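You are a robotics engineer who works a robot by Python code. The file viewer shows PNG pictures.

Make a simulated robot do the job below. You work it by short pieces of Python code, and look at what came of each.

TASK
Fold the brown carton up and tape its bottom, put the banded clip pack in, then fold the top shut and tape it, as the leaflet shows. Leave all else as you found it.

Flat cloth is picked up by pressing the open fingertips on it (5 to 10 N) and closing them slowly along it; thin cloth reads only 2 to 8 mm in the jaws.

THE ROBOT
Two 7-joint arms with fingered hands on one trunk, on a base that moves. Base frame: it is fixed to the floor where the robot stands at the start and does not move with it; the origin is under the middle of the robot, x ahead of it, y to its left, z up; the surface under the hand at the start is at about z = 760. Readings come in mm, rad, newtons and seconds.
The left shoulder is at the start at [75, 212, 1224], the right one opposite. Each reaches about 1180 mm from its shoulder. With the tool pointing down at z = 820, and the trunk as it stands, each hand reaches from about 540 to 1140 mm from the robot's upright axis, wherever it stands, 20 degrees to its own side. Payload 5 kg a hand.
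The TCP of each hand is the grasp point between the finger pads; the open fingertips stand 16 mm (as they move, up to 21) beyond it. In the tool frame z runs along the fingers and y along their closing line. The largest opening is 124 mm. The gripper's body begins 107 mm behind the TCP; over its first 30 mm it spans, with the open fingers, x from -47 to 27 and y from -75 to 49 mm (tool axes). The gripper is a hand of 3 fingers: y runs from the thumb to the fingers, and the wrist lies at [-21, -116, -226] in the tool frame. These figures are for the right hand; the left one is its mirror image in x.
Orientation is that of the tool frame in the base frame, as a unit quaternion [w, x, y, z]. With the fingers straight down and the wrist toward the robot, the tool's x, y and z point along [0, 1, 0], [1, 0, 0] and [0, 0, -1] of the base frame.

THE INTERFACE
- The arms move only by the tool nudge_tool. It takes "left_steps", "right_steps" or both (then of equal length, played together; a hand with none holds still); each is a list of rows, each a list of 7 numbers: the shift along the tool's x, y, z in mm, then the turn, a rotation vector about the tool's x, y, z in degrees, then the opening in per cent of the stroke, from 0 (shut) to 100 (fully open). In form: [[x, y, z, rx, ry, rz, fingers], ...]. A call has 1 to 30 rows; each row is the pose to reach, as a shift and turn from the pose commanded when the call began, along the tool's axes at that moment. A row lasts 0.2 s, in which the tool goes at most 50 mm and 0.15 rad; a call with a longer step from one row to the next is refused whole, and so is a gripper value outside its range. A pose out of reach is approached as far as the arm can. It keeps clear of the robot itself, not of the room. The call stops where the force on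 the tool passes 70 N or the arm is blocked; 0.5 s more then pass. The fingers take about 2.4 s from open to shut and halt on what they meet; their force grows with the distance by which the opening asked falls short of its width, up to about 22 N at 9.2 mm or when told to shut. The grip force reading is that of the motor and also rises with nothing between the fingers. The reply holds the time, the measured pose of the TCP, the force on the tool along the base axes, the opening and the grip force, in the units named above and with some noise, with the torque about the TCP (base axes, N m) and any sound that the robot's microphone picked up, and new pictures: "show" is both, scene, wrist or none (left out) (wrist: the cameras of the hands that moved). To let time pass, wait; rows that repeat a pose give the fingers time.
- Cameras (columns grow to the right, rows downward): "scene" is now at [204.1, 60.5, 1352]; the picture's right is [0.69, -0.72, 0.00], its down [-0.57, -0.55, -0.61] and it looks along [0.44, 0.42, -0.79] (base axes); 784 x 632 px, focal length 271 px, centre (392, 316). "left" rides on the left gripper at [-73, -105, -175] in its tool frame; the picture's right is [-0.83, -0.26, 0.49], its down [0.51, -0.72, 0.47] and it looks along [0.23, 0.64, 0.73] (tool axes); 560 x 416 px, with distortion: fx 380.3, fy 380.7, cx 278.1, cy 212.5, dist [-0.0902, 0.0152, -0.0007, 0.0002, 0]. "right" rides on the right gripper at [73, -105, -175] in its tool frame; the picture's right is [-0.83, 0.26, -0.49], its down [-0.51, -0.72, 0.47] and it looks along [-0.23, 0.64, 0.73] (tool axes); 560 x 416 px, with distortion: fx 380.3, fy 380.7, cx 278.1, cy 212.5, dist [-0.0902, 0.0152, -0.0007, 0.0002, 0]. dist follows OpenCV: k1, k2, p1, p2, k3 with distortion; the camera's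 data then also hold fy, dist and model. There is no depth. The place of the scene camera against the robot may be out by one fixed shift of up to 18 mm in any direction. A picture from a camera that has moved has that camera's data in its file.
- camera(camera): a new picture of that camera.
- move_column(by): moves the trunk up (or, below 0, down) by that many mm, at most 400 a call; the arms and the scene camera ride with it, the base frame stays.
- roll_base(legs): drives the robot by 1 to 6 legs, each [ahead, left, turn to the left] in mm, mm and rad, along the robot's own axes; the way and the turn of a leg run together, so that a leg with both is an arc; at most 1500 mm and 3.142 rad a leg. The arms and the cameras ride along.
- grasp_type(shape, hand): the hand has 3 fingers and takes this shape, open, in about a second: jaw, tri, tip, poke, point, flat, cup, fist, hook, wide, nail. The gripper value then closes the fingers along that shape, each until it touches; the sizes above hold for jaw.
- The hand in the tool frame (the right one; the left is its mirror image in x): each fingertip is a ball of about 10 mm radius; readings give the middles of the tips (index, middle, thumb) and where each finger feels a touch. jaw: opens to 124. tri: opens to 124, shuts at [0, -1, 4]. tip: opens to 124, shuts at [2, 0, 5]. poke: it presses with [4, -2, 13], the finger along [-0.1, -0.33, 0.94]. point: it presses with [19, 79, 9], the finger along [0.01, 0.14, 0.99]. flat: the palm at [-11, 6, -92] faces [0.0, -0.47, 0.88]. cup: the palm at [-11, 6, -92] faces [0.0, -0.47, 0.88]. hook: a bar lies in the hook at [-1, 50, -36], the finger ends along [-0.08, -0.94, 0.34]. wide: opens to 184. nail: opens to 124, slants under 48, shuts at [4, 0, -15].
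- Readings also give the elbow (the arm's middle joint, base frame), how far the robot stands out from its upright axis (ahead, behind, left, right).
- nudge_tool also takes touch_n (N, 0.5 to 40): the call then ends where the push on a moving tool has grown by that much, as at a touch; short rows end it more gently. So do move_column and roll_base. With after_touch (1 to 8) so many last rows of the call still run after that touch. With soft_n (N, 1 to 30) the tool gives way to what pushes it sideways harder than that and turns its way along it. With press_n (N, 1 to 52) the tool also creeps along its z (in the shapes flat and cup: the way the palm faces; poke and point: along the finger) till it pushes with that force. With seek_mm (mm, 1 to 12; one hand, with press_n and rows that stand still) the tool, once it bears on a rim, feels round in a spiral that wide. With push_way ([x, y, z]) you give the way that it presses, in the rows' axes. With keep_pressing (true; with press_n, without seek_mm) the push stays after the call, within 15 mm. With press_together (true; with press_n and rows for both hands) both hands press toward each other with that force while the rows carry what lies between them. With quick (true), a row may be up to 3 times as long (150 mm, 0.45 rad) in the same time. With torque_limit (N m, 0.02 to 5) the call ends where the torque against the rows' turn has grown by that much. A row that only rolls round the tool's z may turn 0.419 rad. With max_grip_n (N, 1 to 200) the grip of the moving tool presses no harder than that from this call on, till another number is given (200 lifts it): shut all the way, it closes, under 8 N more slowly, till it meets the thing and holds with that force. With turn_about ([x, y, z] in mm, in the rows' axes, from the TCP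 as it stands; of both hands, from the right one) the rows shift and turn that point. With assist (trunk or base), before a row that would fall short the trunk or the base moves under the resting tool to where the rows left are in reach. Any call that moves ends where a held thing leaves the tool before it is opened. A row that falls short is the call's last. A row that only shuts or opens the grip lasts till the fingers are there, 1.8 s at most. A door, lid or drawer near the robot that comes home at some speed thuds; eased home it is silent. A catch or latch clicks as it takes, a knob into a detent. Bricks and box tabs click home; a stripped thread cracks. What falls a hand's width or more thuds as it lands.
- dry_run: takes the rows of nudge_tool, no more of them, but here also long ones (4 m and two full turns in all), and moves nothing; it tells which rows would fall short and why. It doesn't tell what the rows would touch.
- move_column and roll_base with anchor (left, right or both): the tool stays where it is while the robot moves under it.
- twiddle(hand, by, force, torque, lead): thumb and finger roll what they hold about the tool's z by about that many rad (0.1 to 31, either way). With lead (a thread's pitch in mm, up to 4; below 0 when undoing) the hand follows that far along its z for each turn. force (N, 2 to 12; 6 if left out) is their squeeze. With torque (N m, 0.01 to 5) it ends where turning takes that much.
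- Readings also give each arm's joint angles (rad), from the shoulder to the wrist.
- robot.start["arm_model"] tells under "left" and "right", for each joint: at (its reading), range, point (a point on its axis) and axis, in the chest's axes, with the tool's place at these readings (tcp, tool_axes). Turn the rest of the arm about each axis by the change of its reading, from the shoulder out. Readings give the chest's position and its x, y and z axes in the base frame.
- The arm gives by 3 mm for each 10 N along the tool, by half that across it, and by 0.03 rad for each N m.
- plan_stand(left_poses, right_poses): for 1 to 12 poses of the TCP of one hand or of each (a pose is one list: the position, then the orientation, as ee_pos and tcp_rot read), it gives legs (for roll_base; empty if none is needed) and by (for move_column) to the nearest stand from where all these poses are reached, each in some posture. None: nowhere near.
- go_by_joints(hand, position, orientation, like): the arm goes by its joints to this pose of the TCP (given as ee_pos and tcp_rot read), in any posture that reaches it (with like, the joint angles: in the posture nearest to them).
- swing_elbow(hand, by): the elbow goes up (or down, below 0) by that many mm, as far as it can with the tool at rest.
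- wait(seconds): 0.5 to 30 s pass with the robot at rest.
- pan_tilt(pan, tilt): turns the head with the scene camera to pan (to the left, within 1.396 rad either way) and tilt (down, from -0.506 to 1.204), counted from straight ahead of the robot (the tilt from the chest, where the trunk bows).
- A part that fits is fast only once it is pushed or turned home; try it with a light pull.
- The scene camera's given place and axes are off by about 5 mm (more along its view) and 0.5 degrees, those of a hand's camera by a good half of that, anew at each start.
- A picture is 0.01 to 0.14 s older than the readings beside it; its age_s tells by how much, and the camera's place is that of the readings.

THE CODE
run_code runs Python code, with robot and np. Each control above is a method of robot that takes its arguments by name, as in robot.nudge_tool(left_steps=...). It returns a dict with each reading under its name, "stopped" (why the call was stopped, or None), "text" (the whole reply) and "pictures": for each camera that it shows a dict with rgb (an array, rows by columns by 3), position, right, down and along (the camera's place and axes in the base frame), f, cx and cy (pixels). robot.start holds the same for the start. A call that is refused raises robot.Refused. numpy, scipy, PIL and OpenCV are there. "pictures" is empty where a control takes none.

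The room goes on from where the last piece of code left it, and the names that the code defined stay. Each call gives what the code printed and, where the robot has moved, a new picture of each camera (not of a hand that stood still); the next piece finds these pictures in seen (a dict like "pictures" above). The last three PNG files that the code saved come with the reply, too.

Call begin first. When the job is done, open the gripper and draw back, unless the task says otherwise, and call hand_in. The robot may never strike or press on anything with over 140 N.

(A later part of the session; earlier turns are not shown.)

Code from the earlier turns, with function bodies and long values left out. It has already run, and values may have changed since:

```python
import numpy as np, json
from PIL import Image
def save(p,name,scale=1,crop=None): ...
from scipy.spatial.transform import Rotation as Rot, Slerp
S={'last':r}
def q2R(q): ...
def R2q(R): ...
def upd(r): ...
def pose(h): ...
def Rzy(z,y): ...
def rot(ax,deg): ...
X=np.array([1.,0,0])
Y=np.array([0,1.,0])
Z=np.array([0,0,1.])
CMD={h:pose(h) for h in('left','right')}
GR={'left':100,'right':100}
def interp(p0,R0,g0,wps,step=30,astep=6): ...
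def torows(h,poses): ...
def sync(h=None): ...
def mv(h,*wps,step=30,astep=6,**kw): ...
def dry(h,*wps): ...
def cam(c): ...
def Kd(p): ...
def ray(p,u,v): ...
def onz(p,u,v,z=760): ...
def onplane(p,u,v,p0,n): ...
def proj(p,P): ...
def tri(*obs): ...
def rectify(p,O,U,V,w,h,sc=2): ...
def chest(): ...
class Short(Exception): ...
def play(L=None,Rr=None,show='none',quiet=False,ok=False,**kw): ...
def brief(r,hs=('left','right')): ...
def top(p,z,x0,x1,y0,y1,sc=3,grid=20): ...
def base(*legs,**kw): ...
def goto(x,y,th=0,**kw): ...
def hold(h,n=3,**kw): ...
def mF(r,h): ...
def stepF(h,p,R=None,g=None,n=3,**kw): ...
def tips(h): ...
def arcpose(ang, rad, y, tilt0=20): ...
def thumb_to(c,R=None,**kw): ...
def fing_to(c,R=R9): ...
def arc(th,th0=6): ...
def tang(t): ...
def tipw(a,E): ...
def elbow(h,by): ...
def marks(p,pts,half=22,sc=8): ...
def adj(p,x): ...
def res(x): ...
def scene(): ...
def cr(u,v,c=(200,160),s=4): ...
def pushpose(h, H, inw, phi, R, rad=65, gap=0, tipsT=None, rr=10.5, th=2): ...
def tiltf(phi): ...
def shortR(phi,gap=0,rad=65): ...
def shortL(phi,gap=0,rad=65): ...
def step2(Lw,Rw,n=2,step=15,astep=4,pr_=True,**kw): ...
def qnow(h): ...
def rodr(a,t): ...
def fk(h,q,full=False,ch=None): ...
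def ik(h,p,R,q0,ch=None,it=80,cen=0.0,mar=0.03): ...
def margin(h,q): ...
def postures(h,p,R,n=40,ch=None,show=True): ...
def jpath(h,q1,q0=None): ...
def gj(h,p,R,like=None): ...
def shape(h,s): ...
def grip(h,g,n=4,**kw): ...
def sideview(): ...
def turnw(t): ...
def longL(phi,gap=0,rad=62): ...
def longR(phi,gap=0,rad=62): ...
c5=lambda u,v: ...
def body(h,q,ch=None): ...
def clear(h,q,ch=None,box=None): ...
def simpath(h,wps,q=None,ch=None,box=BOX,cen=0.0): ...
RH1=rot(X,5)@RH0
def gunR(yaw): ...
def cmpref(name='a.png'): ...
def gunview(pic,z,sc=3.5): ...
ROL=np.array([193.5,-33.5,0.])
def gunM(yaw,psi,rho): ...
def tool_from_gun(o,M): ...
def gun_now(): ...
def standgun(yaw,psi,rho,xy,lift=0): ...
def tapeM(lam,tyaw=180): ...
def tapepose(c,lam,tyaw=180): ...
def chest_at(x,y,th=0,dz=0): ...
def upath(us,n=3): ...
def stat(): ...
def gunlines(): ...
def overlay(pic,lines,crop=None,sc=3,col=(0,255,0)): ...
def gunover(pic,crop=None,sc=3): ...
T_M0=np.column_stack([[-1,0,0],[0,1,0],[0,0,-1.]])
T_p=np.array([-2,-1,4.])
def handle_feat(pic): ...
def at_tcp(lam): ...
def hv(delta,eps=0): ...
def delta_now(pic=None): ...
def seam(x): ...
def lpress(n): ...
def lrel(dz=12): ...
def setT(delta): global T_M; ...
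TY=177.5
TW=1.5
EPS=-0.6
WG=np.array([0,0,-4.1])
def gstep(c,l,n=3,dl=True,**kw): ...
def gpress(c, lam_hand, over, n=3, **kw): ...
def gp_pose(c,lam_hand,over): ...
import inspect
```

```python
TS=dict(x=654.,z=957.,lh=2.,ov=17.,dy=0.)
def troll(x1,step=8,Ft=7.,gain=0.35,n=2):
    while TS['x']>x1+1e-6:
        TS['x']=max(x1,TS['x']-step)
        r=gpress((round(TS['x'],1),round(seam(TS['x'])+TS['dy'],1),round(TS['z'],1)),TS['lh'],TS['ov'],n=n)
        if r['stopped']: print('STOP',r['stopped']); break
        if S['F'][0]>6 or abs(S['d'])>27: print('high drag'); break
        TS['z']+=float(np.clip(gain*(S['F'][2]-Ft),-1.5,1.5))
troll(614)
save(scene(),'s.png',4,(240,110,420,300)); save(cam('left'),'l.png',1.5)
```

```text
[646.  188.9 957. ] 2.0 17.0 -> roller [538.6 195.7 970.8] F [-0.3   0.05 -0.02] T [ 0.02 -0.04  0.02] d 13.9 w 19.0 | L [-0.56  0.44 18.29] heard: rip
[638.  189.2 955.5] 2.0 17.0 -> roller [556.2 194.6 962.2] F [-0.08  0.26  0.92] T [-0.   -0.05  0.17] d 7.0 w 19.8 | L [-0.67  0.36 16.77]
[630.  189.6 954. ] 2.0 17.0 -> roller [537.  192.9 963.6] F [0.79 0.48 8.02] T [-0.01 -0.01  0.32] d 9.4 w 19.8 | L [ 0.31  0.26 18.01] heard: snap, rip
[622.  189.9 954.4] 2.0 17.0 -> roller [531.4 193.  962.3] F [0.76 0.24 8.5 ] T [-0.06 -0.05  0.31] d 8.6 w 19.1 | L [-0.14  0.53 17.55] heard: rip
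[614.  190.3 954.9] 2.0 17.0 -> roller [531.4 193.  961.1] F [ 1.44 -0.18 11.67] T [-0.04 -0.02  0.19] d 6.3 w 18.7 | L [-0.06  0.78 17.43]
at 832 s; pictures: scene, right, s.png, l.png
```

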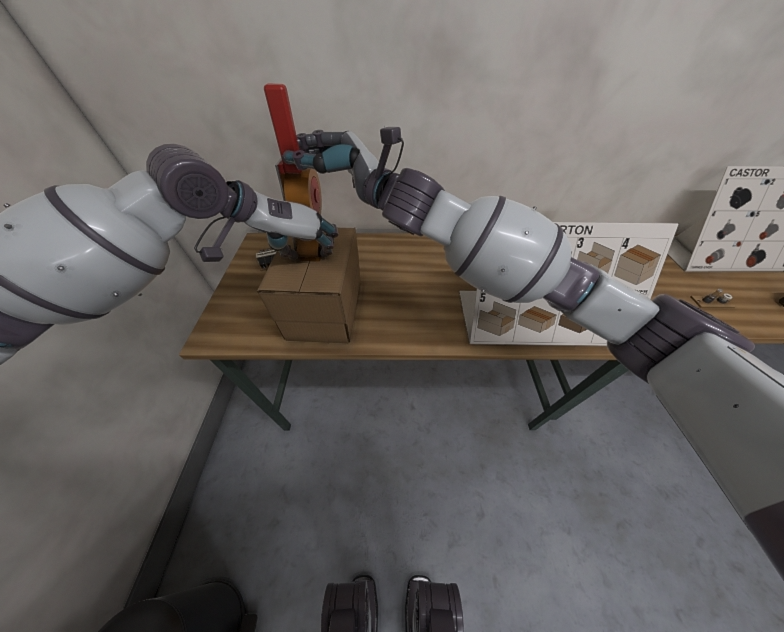

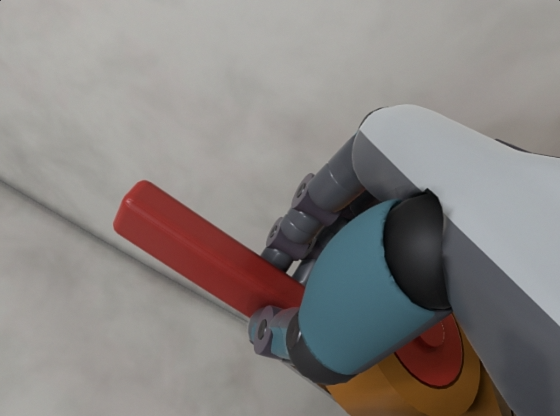

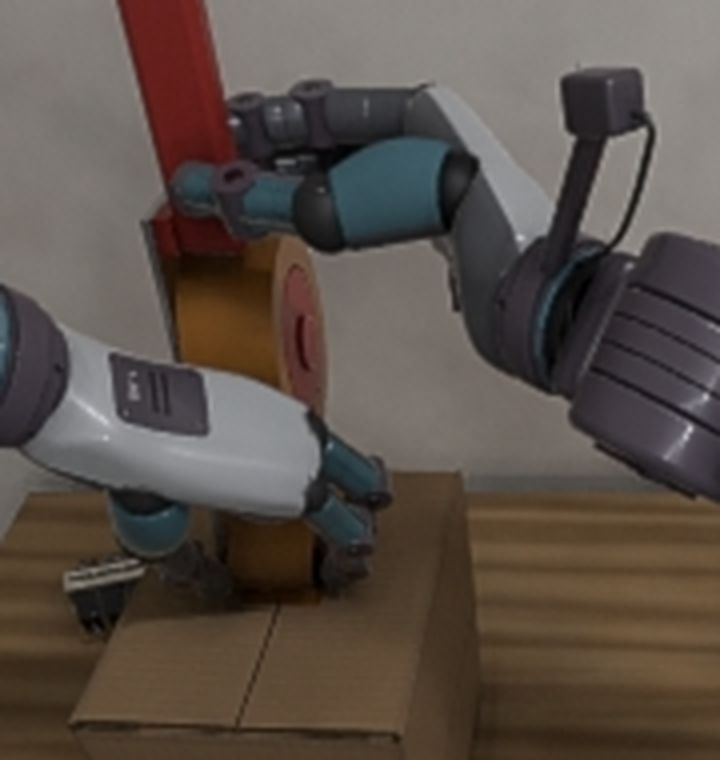

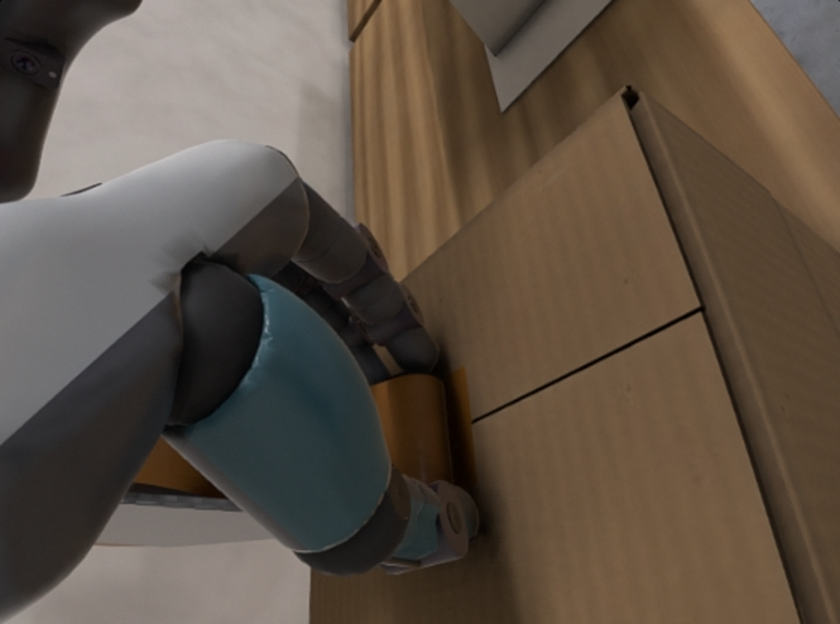

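```python
r=lrel(7)
print(pose('left')[0],mF(r,'left'))
p,R=CMD['left']
r=mv('left',(p+[-40,2,3],R),step=8,quiet=True,ok=True); print(pose('left')[0],mF(r,'left'),mF(r,'right')-WG)
r=mv('left',(p+[-85,4,8],R),step=12,quiet=True,ok=True); print(pose('left')[0],mF(r,'left'),mF(r,'right')-WG, qnow('left'))
save(scene(),'s.png',5,(240,170,400,310)); save(cam('left'),'l.png',1.5)
```

```text
[530.6 194.1 967.9] [0.7 0.2 7.5]
[490.6 196.4 967.5] [0.1 1.5 0.2] [1.2 0.6 8. ]
[445.3 198.1 974.2] [-0.1  0.  -0.1] [0.6 0.5 9. ] [ 1.3   1.09 -0.78  2.19  1.25 -1.04 -0.52]
at 835 s; pictures: scene, right, left, s.png, l.png
```

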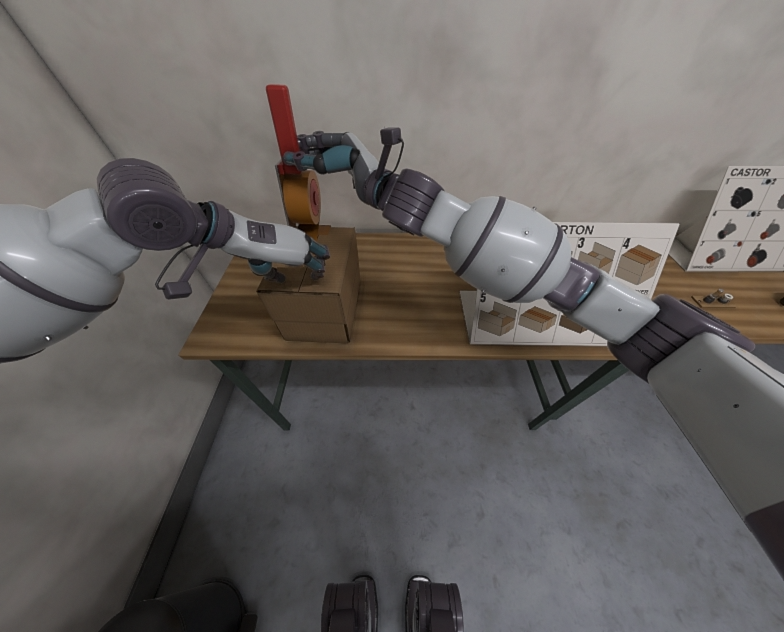

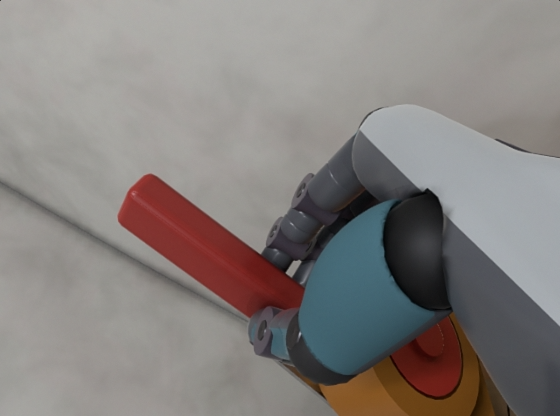

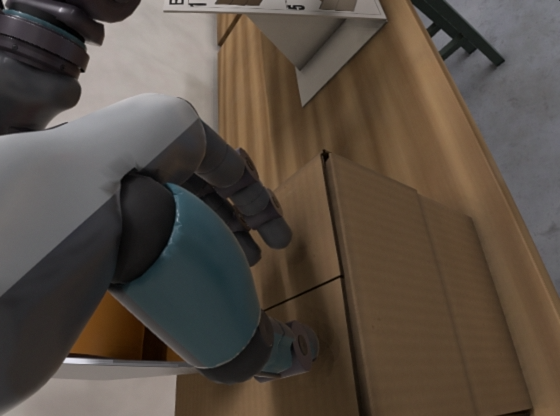

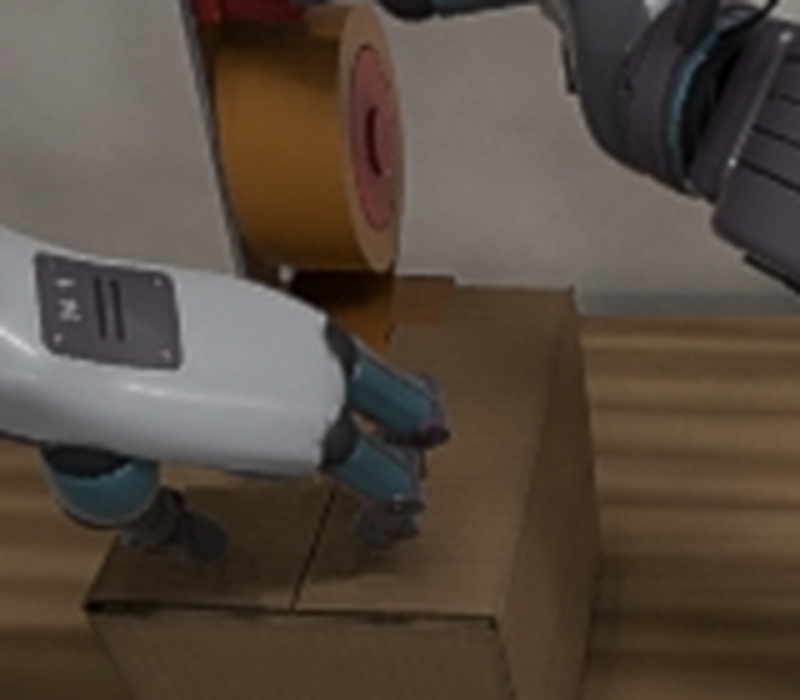

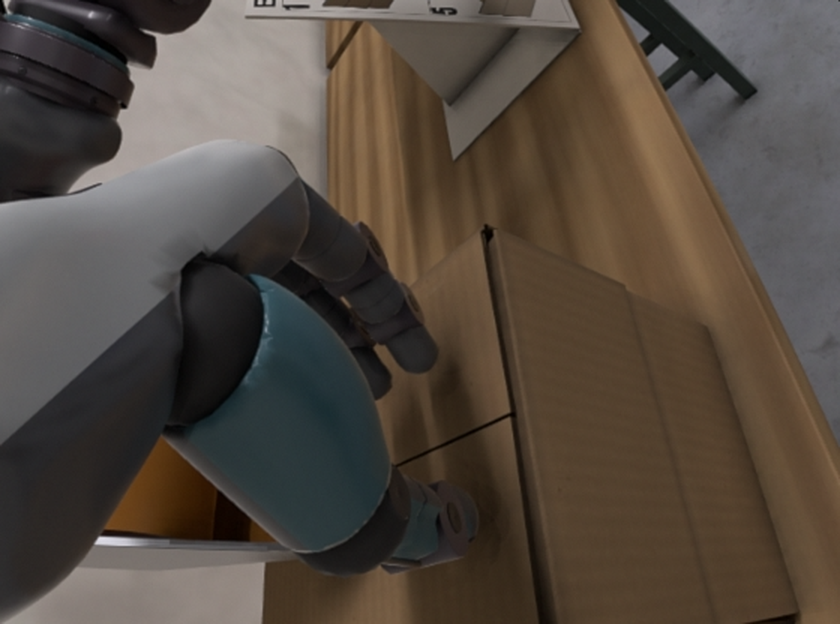

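```python
CP={'left':np.array([-73,-105,-175.]),'right':np.array([73,-105,-175.])}
CA={'left':np.array([[-0.83,-0.26,0.49],[0.51,-0.72,0.47],[0.23,0.64,0.73]]).T,'right':np.array([[-0.83,0.26,-0.49],[-0.51,-0.72,0.47],[-0.23,0.64,0.73]]).T}
def lookpose(h,cpos,tgt,roll,px=None):
    px=px or ((420,170) if h=='left' else (140,170))
    v=CA[h]@np.array([(px[0]-278)/380,(px[1]-212)/380,1]); v/=np.linalg.norm(v)
    d=np.array(tgt,float)-cpos; d/=np.linalg.norm(d)
    R0=Rot.align_vectors([d],[v])[0].as_matrix(); R=Rot.from_rotvec(d*np.radians(roll)).as_matrix()@R0
    return np.array(cpos)-R@CP[h],R
def looksearch(h,cpos,tgt,box=None,q0=None):
    q0=qnow(h) if q0 is None else q0; out=[]
    for roll in range(0,360,20):
        p,R=lookpose(h,np.array(cpos,float),tgt,roll); q,e=ik(h,p,R,q0,cen=0.2)
        if e<5e-3:
            ang=np.degrees(Rot.from_matrix(R@pose(h)[1].T).magnitude())
            print(roll,p.round(),'turn %.0f'%ang,q,'m %.2f'%margin(h,q).min(),clear(h,q,None,box)); out.append((roll,p,R,q))
    return out
BX=(np.array([414,100,760.]),np.array([662,288,950.]))
o=looksearch('left',(520,500,1170),(590,190,945),BX)
print(RH1)
```

```text
0 [ 640.  388. 1029.] turn 35 [ 1.51  0.8  -0.52  1.14  1.78 -1.48 -0.94] m 0.53 {'leaf': (643, 'thumb'), 'table': (274, 'elbow'), 'wall': (187, 'elbow'), 'box': (200, 'thumb')}
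20 [ 652.  370. 1057.] turn 23 [ 1.52  0.79 -0.49  1.19  1.8  -1.48 -1.23] m 0.53 {'leaf': (632, 'thumb'), 'table': (272, 'elbow'), 'wall': (191, 'elbow'), 'box': (205, 'thumb')}
40 [ 651.  350. 1085.] turn 25 [ 1.5   0.79 -0.46  1.27  1.83 -1.48 -1.51] m 0.53 {'leaf': (618, 'thumb'), 'table': (271, 'elbow'), 'wall': (191, 'elbow'), 'box': (213, 'thumb')}
60 [ 639.  329. 1109.] turn 39 [ 1.47  0.8  -0.42  1.37  1.86 -1.48 -1.78] m 0.52 {'leaf': (605, 'thumb'), 'table': (269, 'elbow'), 'wall': (186, 'elbow'), 'box': (220, 'thumb')}
80 [ 616.  310. 1128.] turn 56 [ 1.41  0.81 -0.36  1.48  1.88 -1.5  -2.06] m 0.50 {'leaf': (593, 'thumb'), 'table': (266, 'elbow'), 'wall': (181, 'elbow'), 'box': (226, 'thumb')}
100 [ 587.  296. 1139.] turn 75 [ 1.33  0.82 -0.28  1.58  1.9  -1.54 -2.35] m 0.47 {'leaf': (584, 'thumb'), 'table': (264, 'elbow'), 'wall': (176, 'elbow'), 'box': (229, 'thumb')}
120 [ 553.  288. 1139.] turn 94 [ 1.24  0.82 -0.19  1.67  1.91 -1.59 -2.66] m 0.34 {'leaf': (579, 'thumb'), 'table': (262, 'elbow'), 'wall': (174, 'elbow'), 'box': (226, 'thumb')}
220 [ 458.  344. 1033.] turn 168 [ 1.13  1.19 -0.52  1.65  2.09 -1.41  1.52] m 0.59 {'leaf': (620, 'thumb'), 'table': (279, 'palm'), 'wall': (81, 'elbow'), 'box': (173, 'thumb')}
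240 [ 470.  365. 1008.] turn 148 [ 1.15  1.14 -0.52  1.56  2.02 -1.44  1.13] m 0.57 {'leaf': (633, 'thumb'), 'table': (265, 'palm'), 'wall': (91, 'elbow'), 'box': (173, 'thumb')}
260 [493. 383. 989.] turn 129 [ 1.21  1.08 -0.54  1.45  1.95 -1.46  0.75] m 0.55 {'leaf': (645, 'thumb'), 'table': (259, 'palm'), 'wall': (105, 'elbow'), 'box': (177, 'thumb')}
280 [522. 398. 979.] turn 109 [ 1.28  1.01 -0.56  1.35  1.89 -1.47  0.38] m 0.54 {'leaf': (653, 'thumb'), 'table': (262, 'palm'), 'wall': (123, 'elbow'), 'box': (184, 'thumb')}
300 [556. 406. 978.] turn 90 [ 1.36  0.94 -0.57  1.25  1.84 -1.47  0.03] m 0.53 {'leaf': (657, 'thumb'), 'table': (262, 'thumb'), 'wall': (142, 'elbow'), 'box': (189, 'thumb')}
320 [590. 407. 987.] turn 71 [ 1.42  0.88 -0.56  1.17  1.81 -1.48 -0.32] m 0.53 {'leaf': (657, 'thumb'), 'table': (272, 'thumb'), 'wall': (159, 'fore'), 'box': (193, 'thumb')}
340 [ 619.  401. 1005.] turn 52 [ 1.47  0.83 -0.54  1.14  1.79 -1.48 -0.64] m 0.53 {'leaf': (652, 'thumb'), 'table': (278, 'elbow'), 'wall': (173, 'fore'), 'box': (197, 'thumb')}
[[ 0.88  0.23  0.42]
 [ 0.22 -0.97  0.08]
 [ 0.43  0.02 -0.9 ]]
at 835 s; pictures: none, as the robot has not moved
```

```python
pL,RL=lookpose('left',np.array([500,480,1150.]),(590,190,945),0)
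print(pL)
wps=[(np.array([440,230,1010.]),RH1),(np.array([460,370,1020.]),RH1),(pL,RL)]
simpath('left',wps,box=BX)
r=mv('left',*wps,quiet=True,ok=True); print(pose('left')[0],mF(r,'left'),mF(r,'right')-WG,qnow('left'))
save(scene(),'s.png',5,(240,170,400,310)); save(cam('left'),'l.png',2)
```

```text
[608.86 384.93 988.47]
[ 440.  230. 1010.] e 0.000 [ 1.33  1.16 -0.74  2.19  1.37 -1.06 -0.58] m 0.32 el [  42.  640. 1105.] {'leaf': (478, 'palm'), 'table': (301, 'thumb'), 'wall': (89, 'elbow'), 'box': (114, 'thumb')}
[ 460.  370. 1020.] e 0.000 [ 1.25  1.36 -0.66  2.01  1.7  -0.98 -0.96] m 0.50 el [ -30.  675. 1159.] {'leaf': (602, 'palm'), 'table': (311, 'thumb'), 'wall': (55, 'elbow'), 'box': (169, 'thumb')}
[609. 385. 988.] e 0.000 [ 1.46  0.94 -0.71  1.26  1.92 -1.27 -0.59] m 0.74 el [ 128.  585. 1082.] {'leaf': (634, 'thumb'), 'table': (270, 'thumb'), 'wall': (144, 'elbow'), 'box': (173, 'thumb')}
[606.6 385.9 987.2] [-0.7 -0.7  0.3] [ 0.1 -0.2  7.5] [ 1.46  0.94 -0.71  1.25  1.93 -1.27 -0.6 ]
at 839 s; pictures: scene, left, s.png, l.png
```

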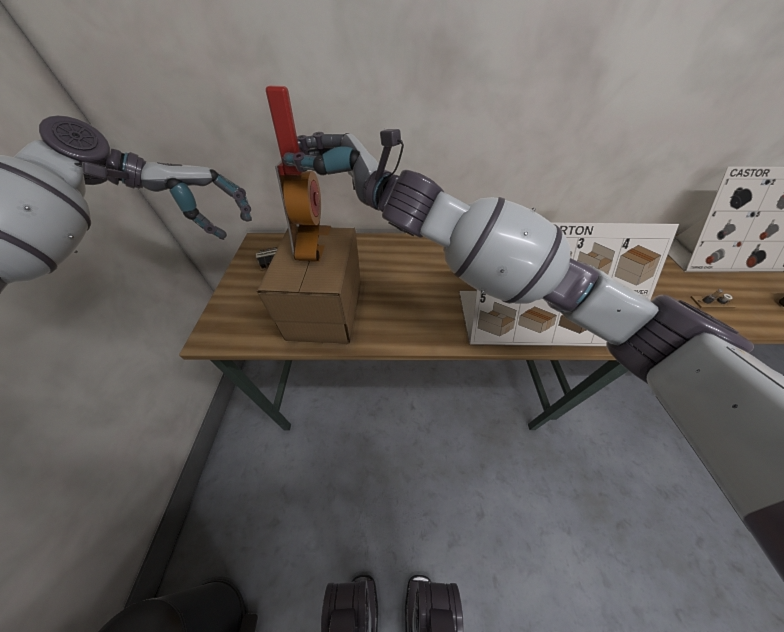

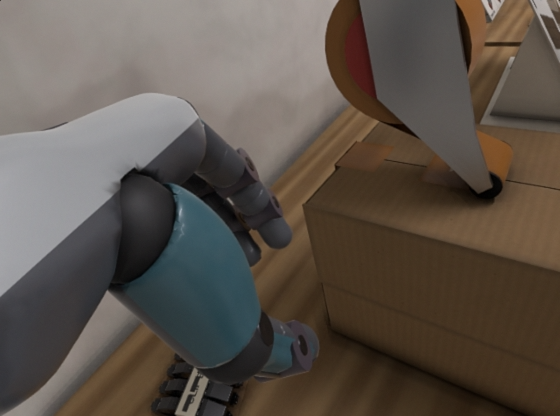

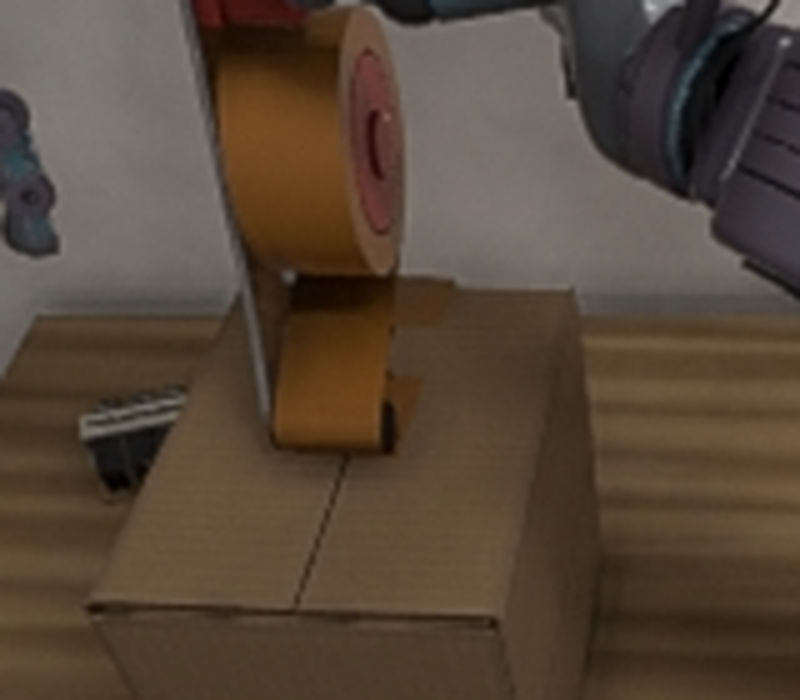

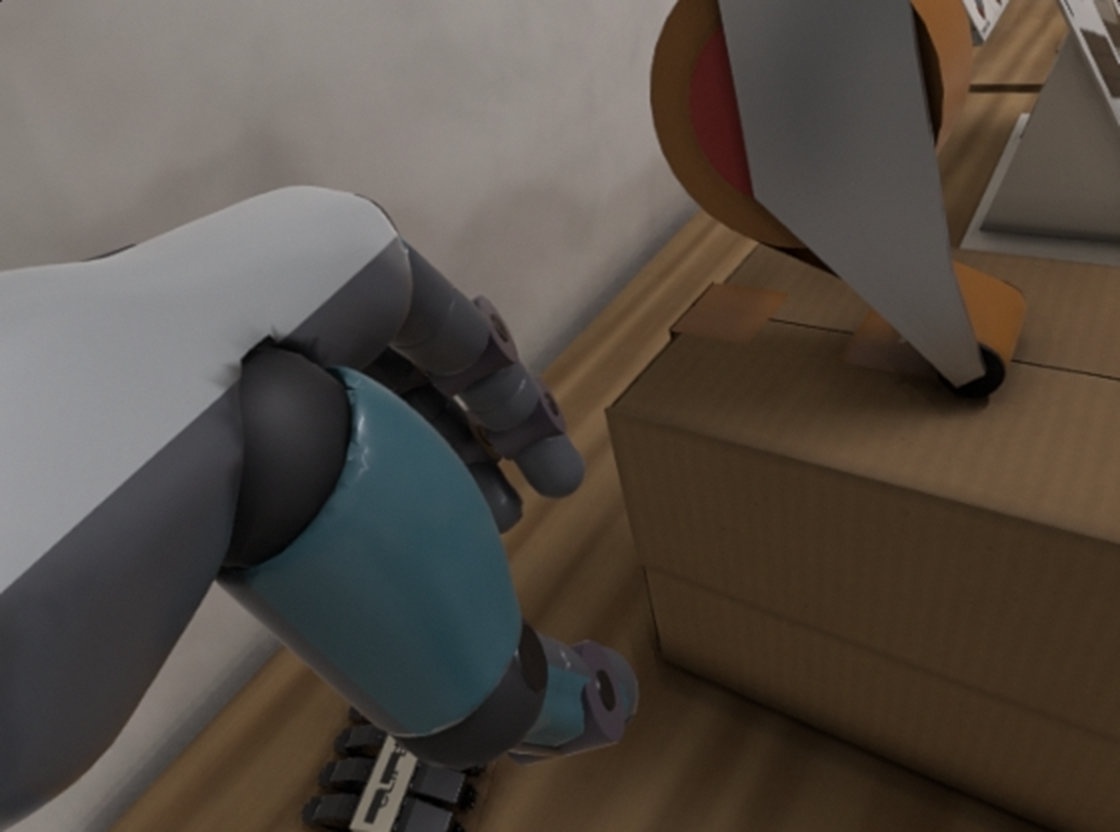

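```python
pl=cam('left'); save(pl,'l.png',5,(320,110,540,230))
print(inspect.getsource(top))
im=top(pl,949,400,680,90,300,4)
try: im.save('t.png')
except Exception as e: print(e,type(im))
for n,uv in dict(p1a=(336,166),p1b=(377,171),p1c=(394,146),p1d=(356,142),p2a=(422,181),p2b=(436,155),cor=(303,205)).items(): print(n,onz(pl,uv,949) if True else 0)
```

```text
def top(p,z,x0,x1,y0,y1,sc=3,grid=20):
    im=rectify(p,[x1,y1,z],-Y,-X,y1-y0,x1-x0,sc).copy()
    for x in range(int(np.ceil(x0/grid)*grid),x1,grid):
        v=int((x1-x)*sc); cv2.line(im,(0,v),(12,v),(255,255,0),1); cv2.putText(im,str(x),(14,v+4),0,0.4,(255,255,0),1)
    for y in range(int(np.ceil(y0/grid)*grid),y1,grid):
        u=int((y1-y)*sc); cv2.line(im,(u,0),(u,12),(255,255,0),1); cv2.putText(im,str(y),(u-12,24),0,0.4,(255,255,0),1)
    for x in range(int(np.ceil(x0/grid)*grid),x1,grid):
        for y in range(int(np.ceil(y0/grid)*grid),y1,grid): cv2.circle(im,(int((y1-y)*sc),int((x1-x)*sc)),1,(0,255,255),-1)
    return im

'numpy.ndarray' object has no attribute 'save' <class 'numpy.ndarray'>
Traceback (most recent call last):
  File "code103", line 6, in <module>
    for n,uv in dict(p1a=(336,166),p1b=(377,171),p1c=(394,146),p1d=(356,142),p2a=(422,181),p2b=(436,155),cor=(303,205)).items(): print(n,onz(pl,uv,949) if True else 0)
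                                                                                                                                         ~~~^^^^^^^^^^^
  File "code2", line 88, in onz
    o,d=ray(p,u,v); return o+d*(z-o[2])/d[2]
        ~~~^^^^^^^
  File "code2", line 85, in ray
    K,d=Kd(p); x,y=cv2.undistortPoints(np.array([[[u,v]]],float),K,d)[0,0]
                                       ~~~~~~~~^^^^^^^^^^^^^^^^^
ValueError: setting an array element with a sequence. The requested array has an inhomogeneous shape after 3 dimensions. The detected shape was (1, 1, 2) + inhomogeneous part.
at 839 s; pictures: l.png
```

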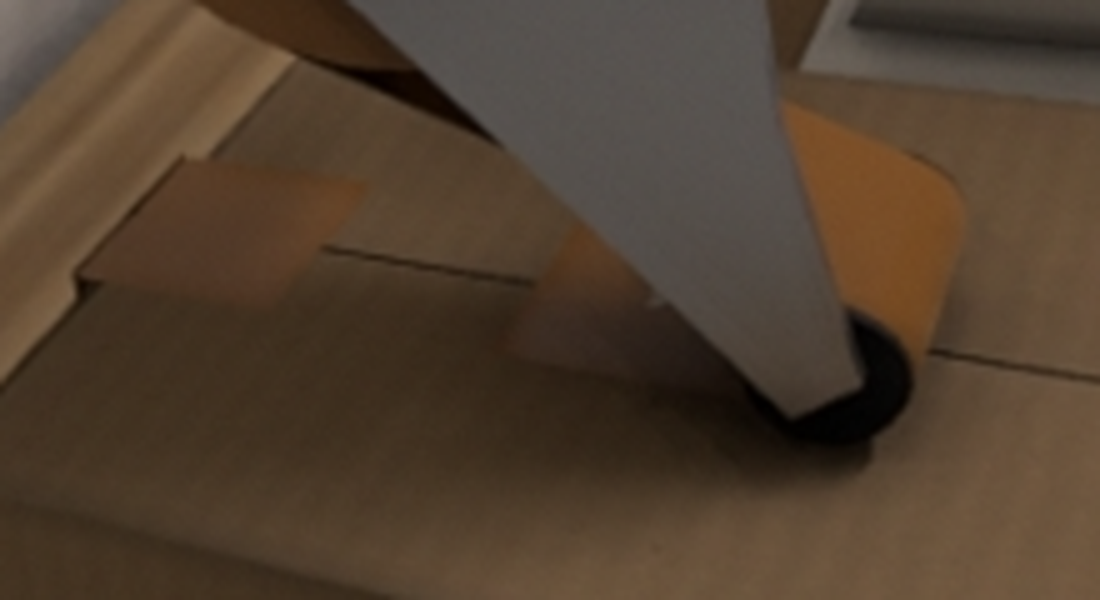

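```python
Image.fromarray(im).save('t.png')
for n,uv in dict(p1a=(335.6,165.5),p1b=(374.5,171.5),p1c=(394,146.5),p1d=(356.5,141.5),p2a=(421,180),p2b=(434,155),cor=(303,205)).items(): print(n,onz(pl,*uv,949))
ps=scene(); Image.fromarray(top(ps,949,400,680,90,300,4)).save('t2.png')
print(S['rc'],delta_now())
```

```text
p1a [662.91 209.27 949.  ]
p1b [622.8  209.31 949.  ]
p1c [620.99 163.17 949.  ]
p1d [662.03 161.91 949.  ]
p2a [579.54 211.06 949.  ]
p2b [580.14 169.53 949.  ]
cor [662.52 273.49 949.  ]
[531.43 193.03 961.1 ] 9.841978275296237
at 839 s; pictures: t.png, t2.png
```

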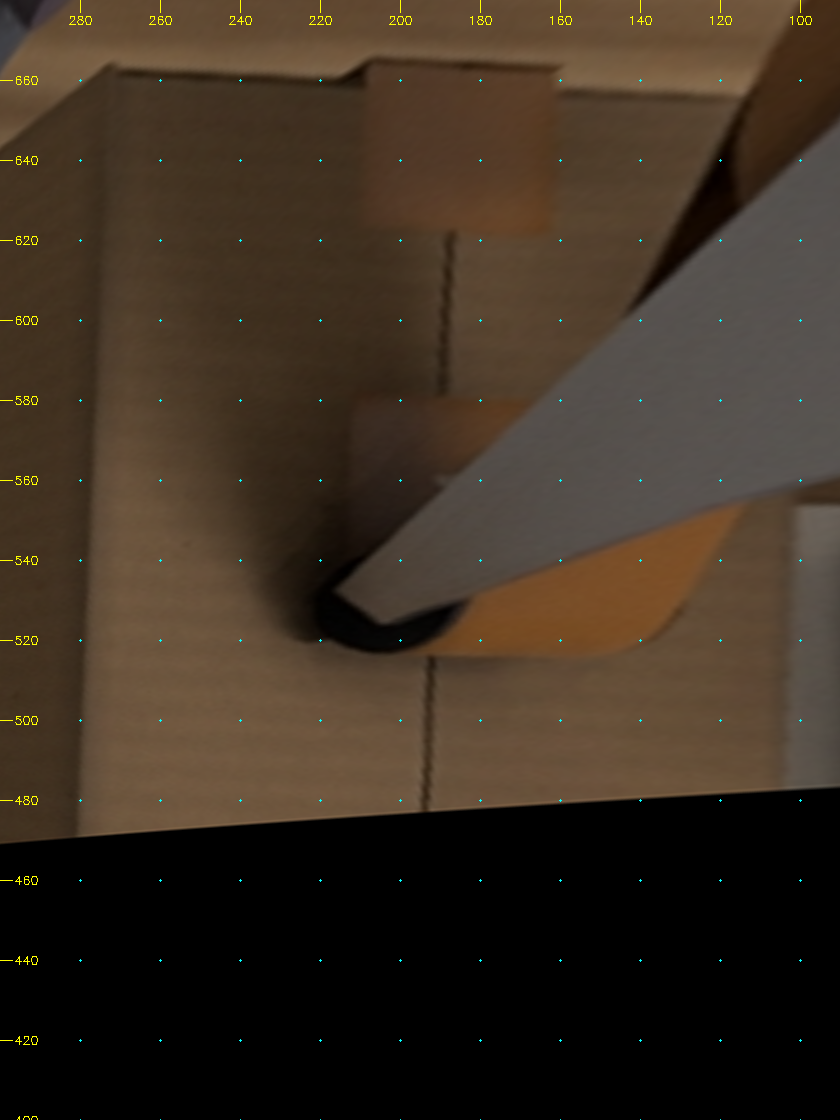

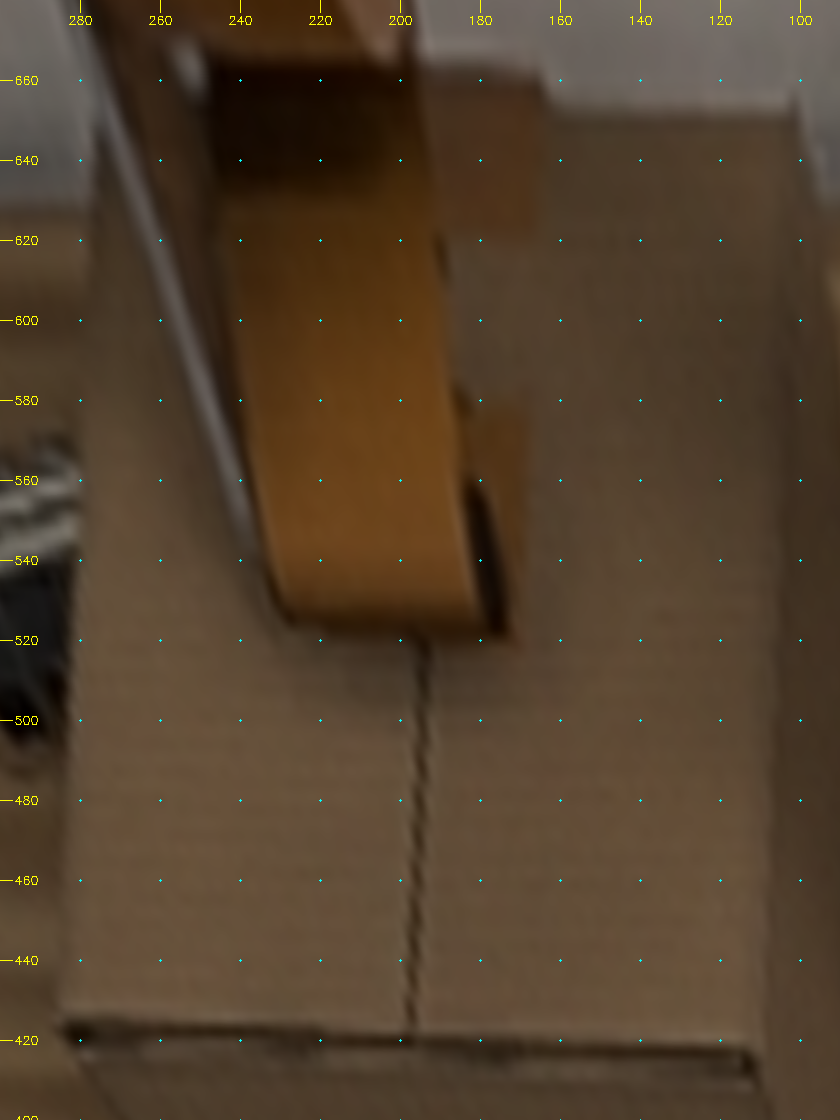

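```python
def rinfo(r,tag=''):
    ex=[x for x in r['text'].split('\n') if not x.startswith(('time','left_','right_','trunk','robot x','stands','chest','head','right joints','left joints'))]
    d=delta_now(); p,R=pose('right'); M=R@rot(Y,EPS)@rot(Z,d)@rot(X,TW)@T_M0; rc=p+R@T_p+M@ROL
    t=np.array([np.cos(np.radians(TY)),np.sin(np.radians(TY)),0]); lam=np.degrees(np.arctan2(-M[:,0]@t,-M[2,0]))
    S['rc']=rc; S['F']=mF(r,'right')-WG; S['d']=d; S['lam']=lam; S['ex']=ex
    print(tag,'roller',rc.round(1),'lam %.1f'%lam,'F',S['F'],'T',R.T@np.array(r['right_wrist_torque']),'d %.1f'%d,'w',r['right_width'],'| L',mF(r,'left'),*ex)
def rshift(d,n=2,step=6):
    p,R=CMD['right']; s=interp(p,R,GR['right'],[(p+np.array(d,float),R)],step,2); s+=[s[-1]]*n
    r=play(Rr=s,quiet=True); rinfo(r,str(d)); return r
for dz in (3,3,4): rshift((0,0,dz))
save(cam('left'),'l.png',4,(300,90,560,250))
```

```text
(0, 0, 3) roller [523.2 193.4 962.1] lam -7.4 F [0.09 0.01 4.25] T [-0.01 -0.04  0.3 ] d 8.8 w 18.2 | L [ 0.11  0.14 -0.21]
(0, 0, 3) roller [535.4 193.9 962.4] lam -3.9 F [-0.17  0.11  3.78] T [-0.02 -0.07  0.25] d 5.5 w 18.3 | L [ 0.08  0.49 -0.48] heard: rip
(0, 0, 4) roller [552.6 190.1 962.4] lam 1.2 F [ 0.12 -0.14  2.93] T [-0.02 -0.05  0.22] d 0.4 w 19.0 | L [-0.2  -0.28 -0.15]
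at 841 s; pictures: scene, right, l.png
```

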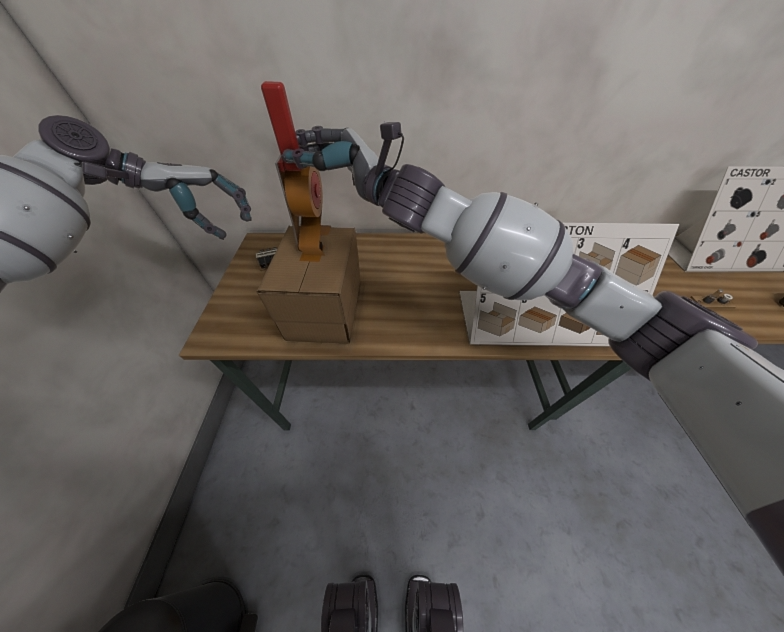

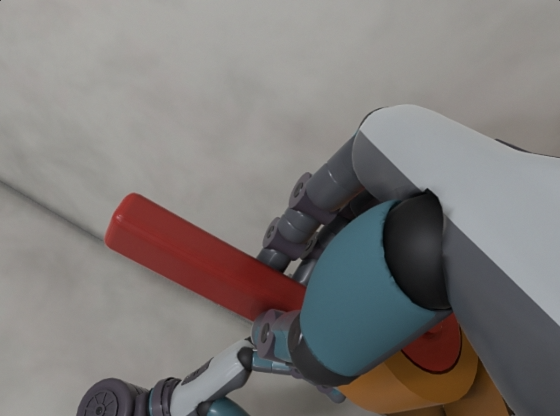

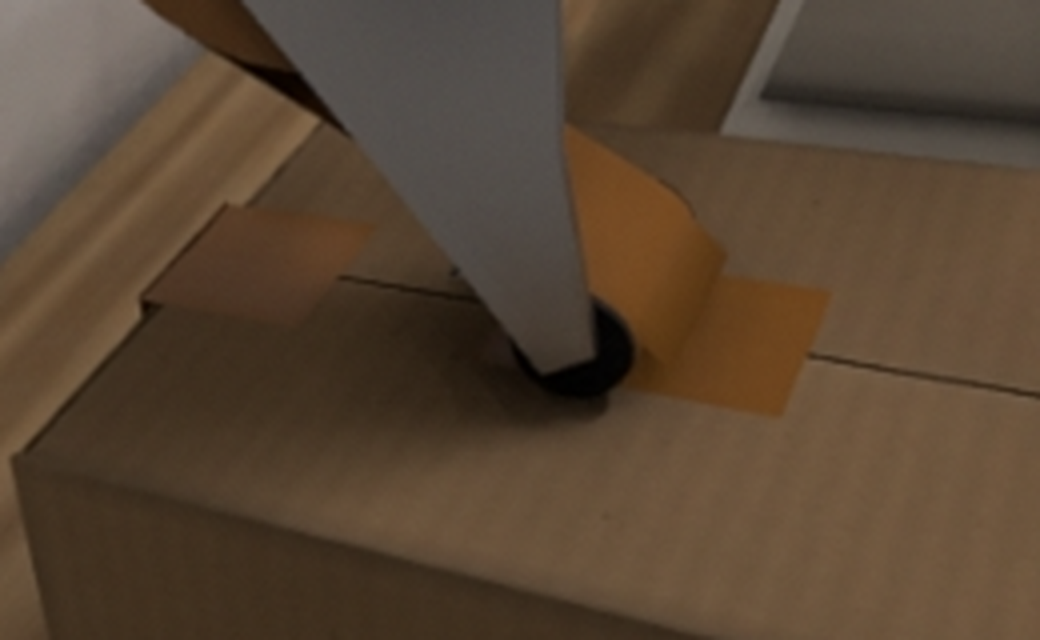

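```python
for dz in (4,5,8,10): rshift((0,0,dz))
save(cam('left'),'l.png',4,(300,60,560,250))
```

```text
(0, 0, 4) roller [552.  191.7 966.7] lam 1.9 F [-0.28  0.1   0.04] T [-0.01 -0.03  0.09] d -0.1 w 18.7 | L [-0.2   0.01  0.32]
(0, 0, 5) roller [548.4 191.5 971.3] lam 0.6 F [ 0.28 -0.11  0.5 ] T [ 0.   -0.04  0.08] d 1.2 w 18.9 | L [-0.28  0.12 -0.04]
(0, 0, 8) roller [545.1 190.7 981.2] lam -0.5 F [-0.33 -0.07  0.19] T [ 0.02 -0.02  0.11] d 2.3 w 19.2 | L [-0.35 -0.29 -0.46]
(0, 0, 10) roller [538.8 192.4 992. ] lam -2.3 F [ 0.09  0.26 -0.02] T [ 0.02 -0.02  0.09] d 4.1 w 19.1 | L [ 0.13 -0.11  0.25]
at 845 s; pictures: scene, right, l.png
```

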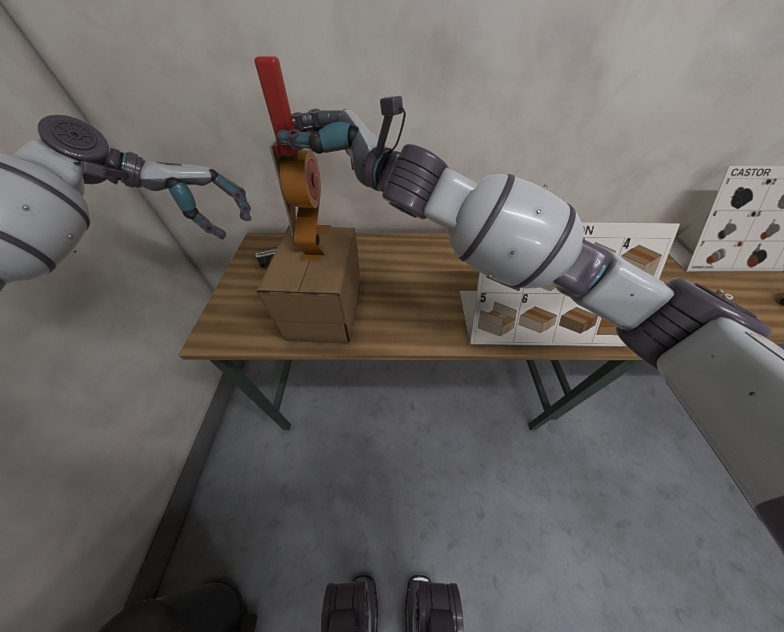

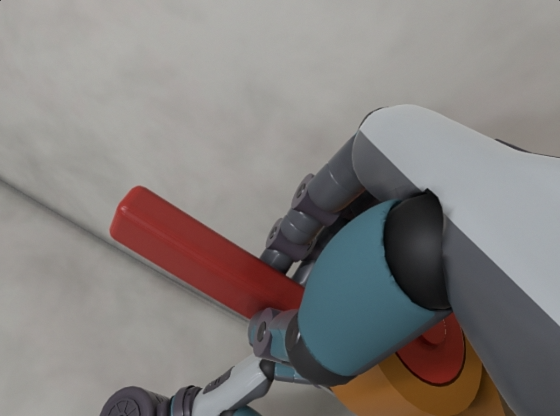

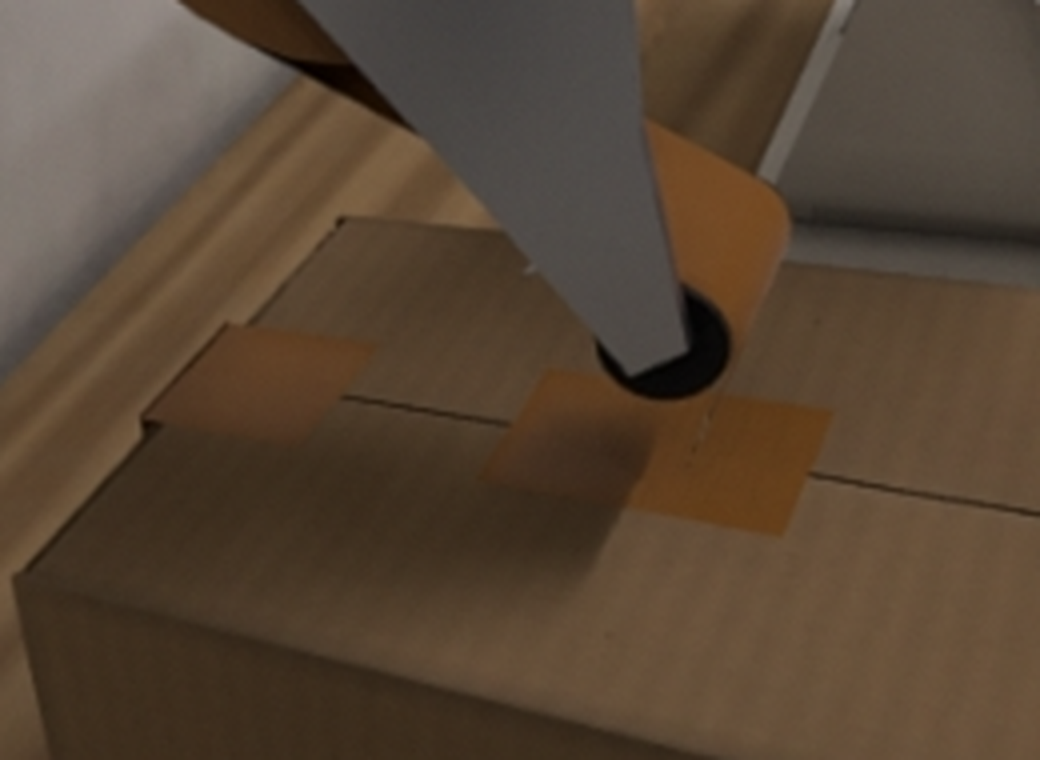

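```python
for dz in (12,12,12,12,12):
    rshift((0,0,dz))
    if S['ex'] or S['F'][2]<-1: break
save(cam('left'),'l.png',3,(280,0,560,250)); save(scene(),'s.png',5,(240,150,400,310))
```

```text
(0, 0, 12) roller [ 539.4  191.3 1003.6] lam -2.4 F [ 0.23  0.33 -0.31] T [-0.01 -0.06  0.07] d 4.3 w 19.1 | L [0.1  0.05 0.02]
(0, 0, 12) roller [ 538.9  192.4 1015.6] lam -2.4 F [ 0.17 -0.23  0.42] T [ 0.   -0.04  0.09] d 4.3 w 19.1 | L [ 0.2   0.45 -0.13]
(0, 0, 12) roller [ 538.9  192.5 1028.3] lam -2.2 F [ 0.69 -0.12  0.6 ] T [ 0.   -0.07  0.08] d 4.2 w 19.1 | L [ 0.21 -0.2  -0.01]
(0, 0, 12) roller [ 538.7  193.1 1040.4] lam -2.2 F [0.15 0.1  0.23] T [ 0.01 -0.01  0.07] d 4.1 w 19.1 | L [-0.31 -0.48  0.13]
(0, 0, 12) roller [ 537.6  192.4 1052. ] lam -2.4 F [-0.05 -0.27 -0.19] T [ 0.   -0.05  0.06] d 4.4 w 19.1 | L [ 0.14 -0.01  0.6 ] heard: snap
at 850 s; pictures: scene, right, l.png, s.png
```

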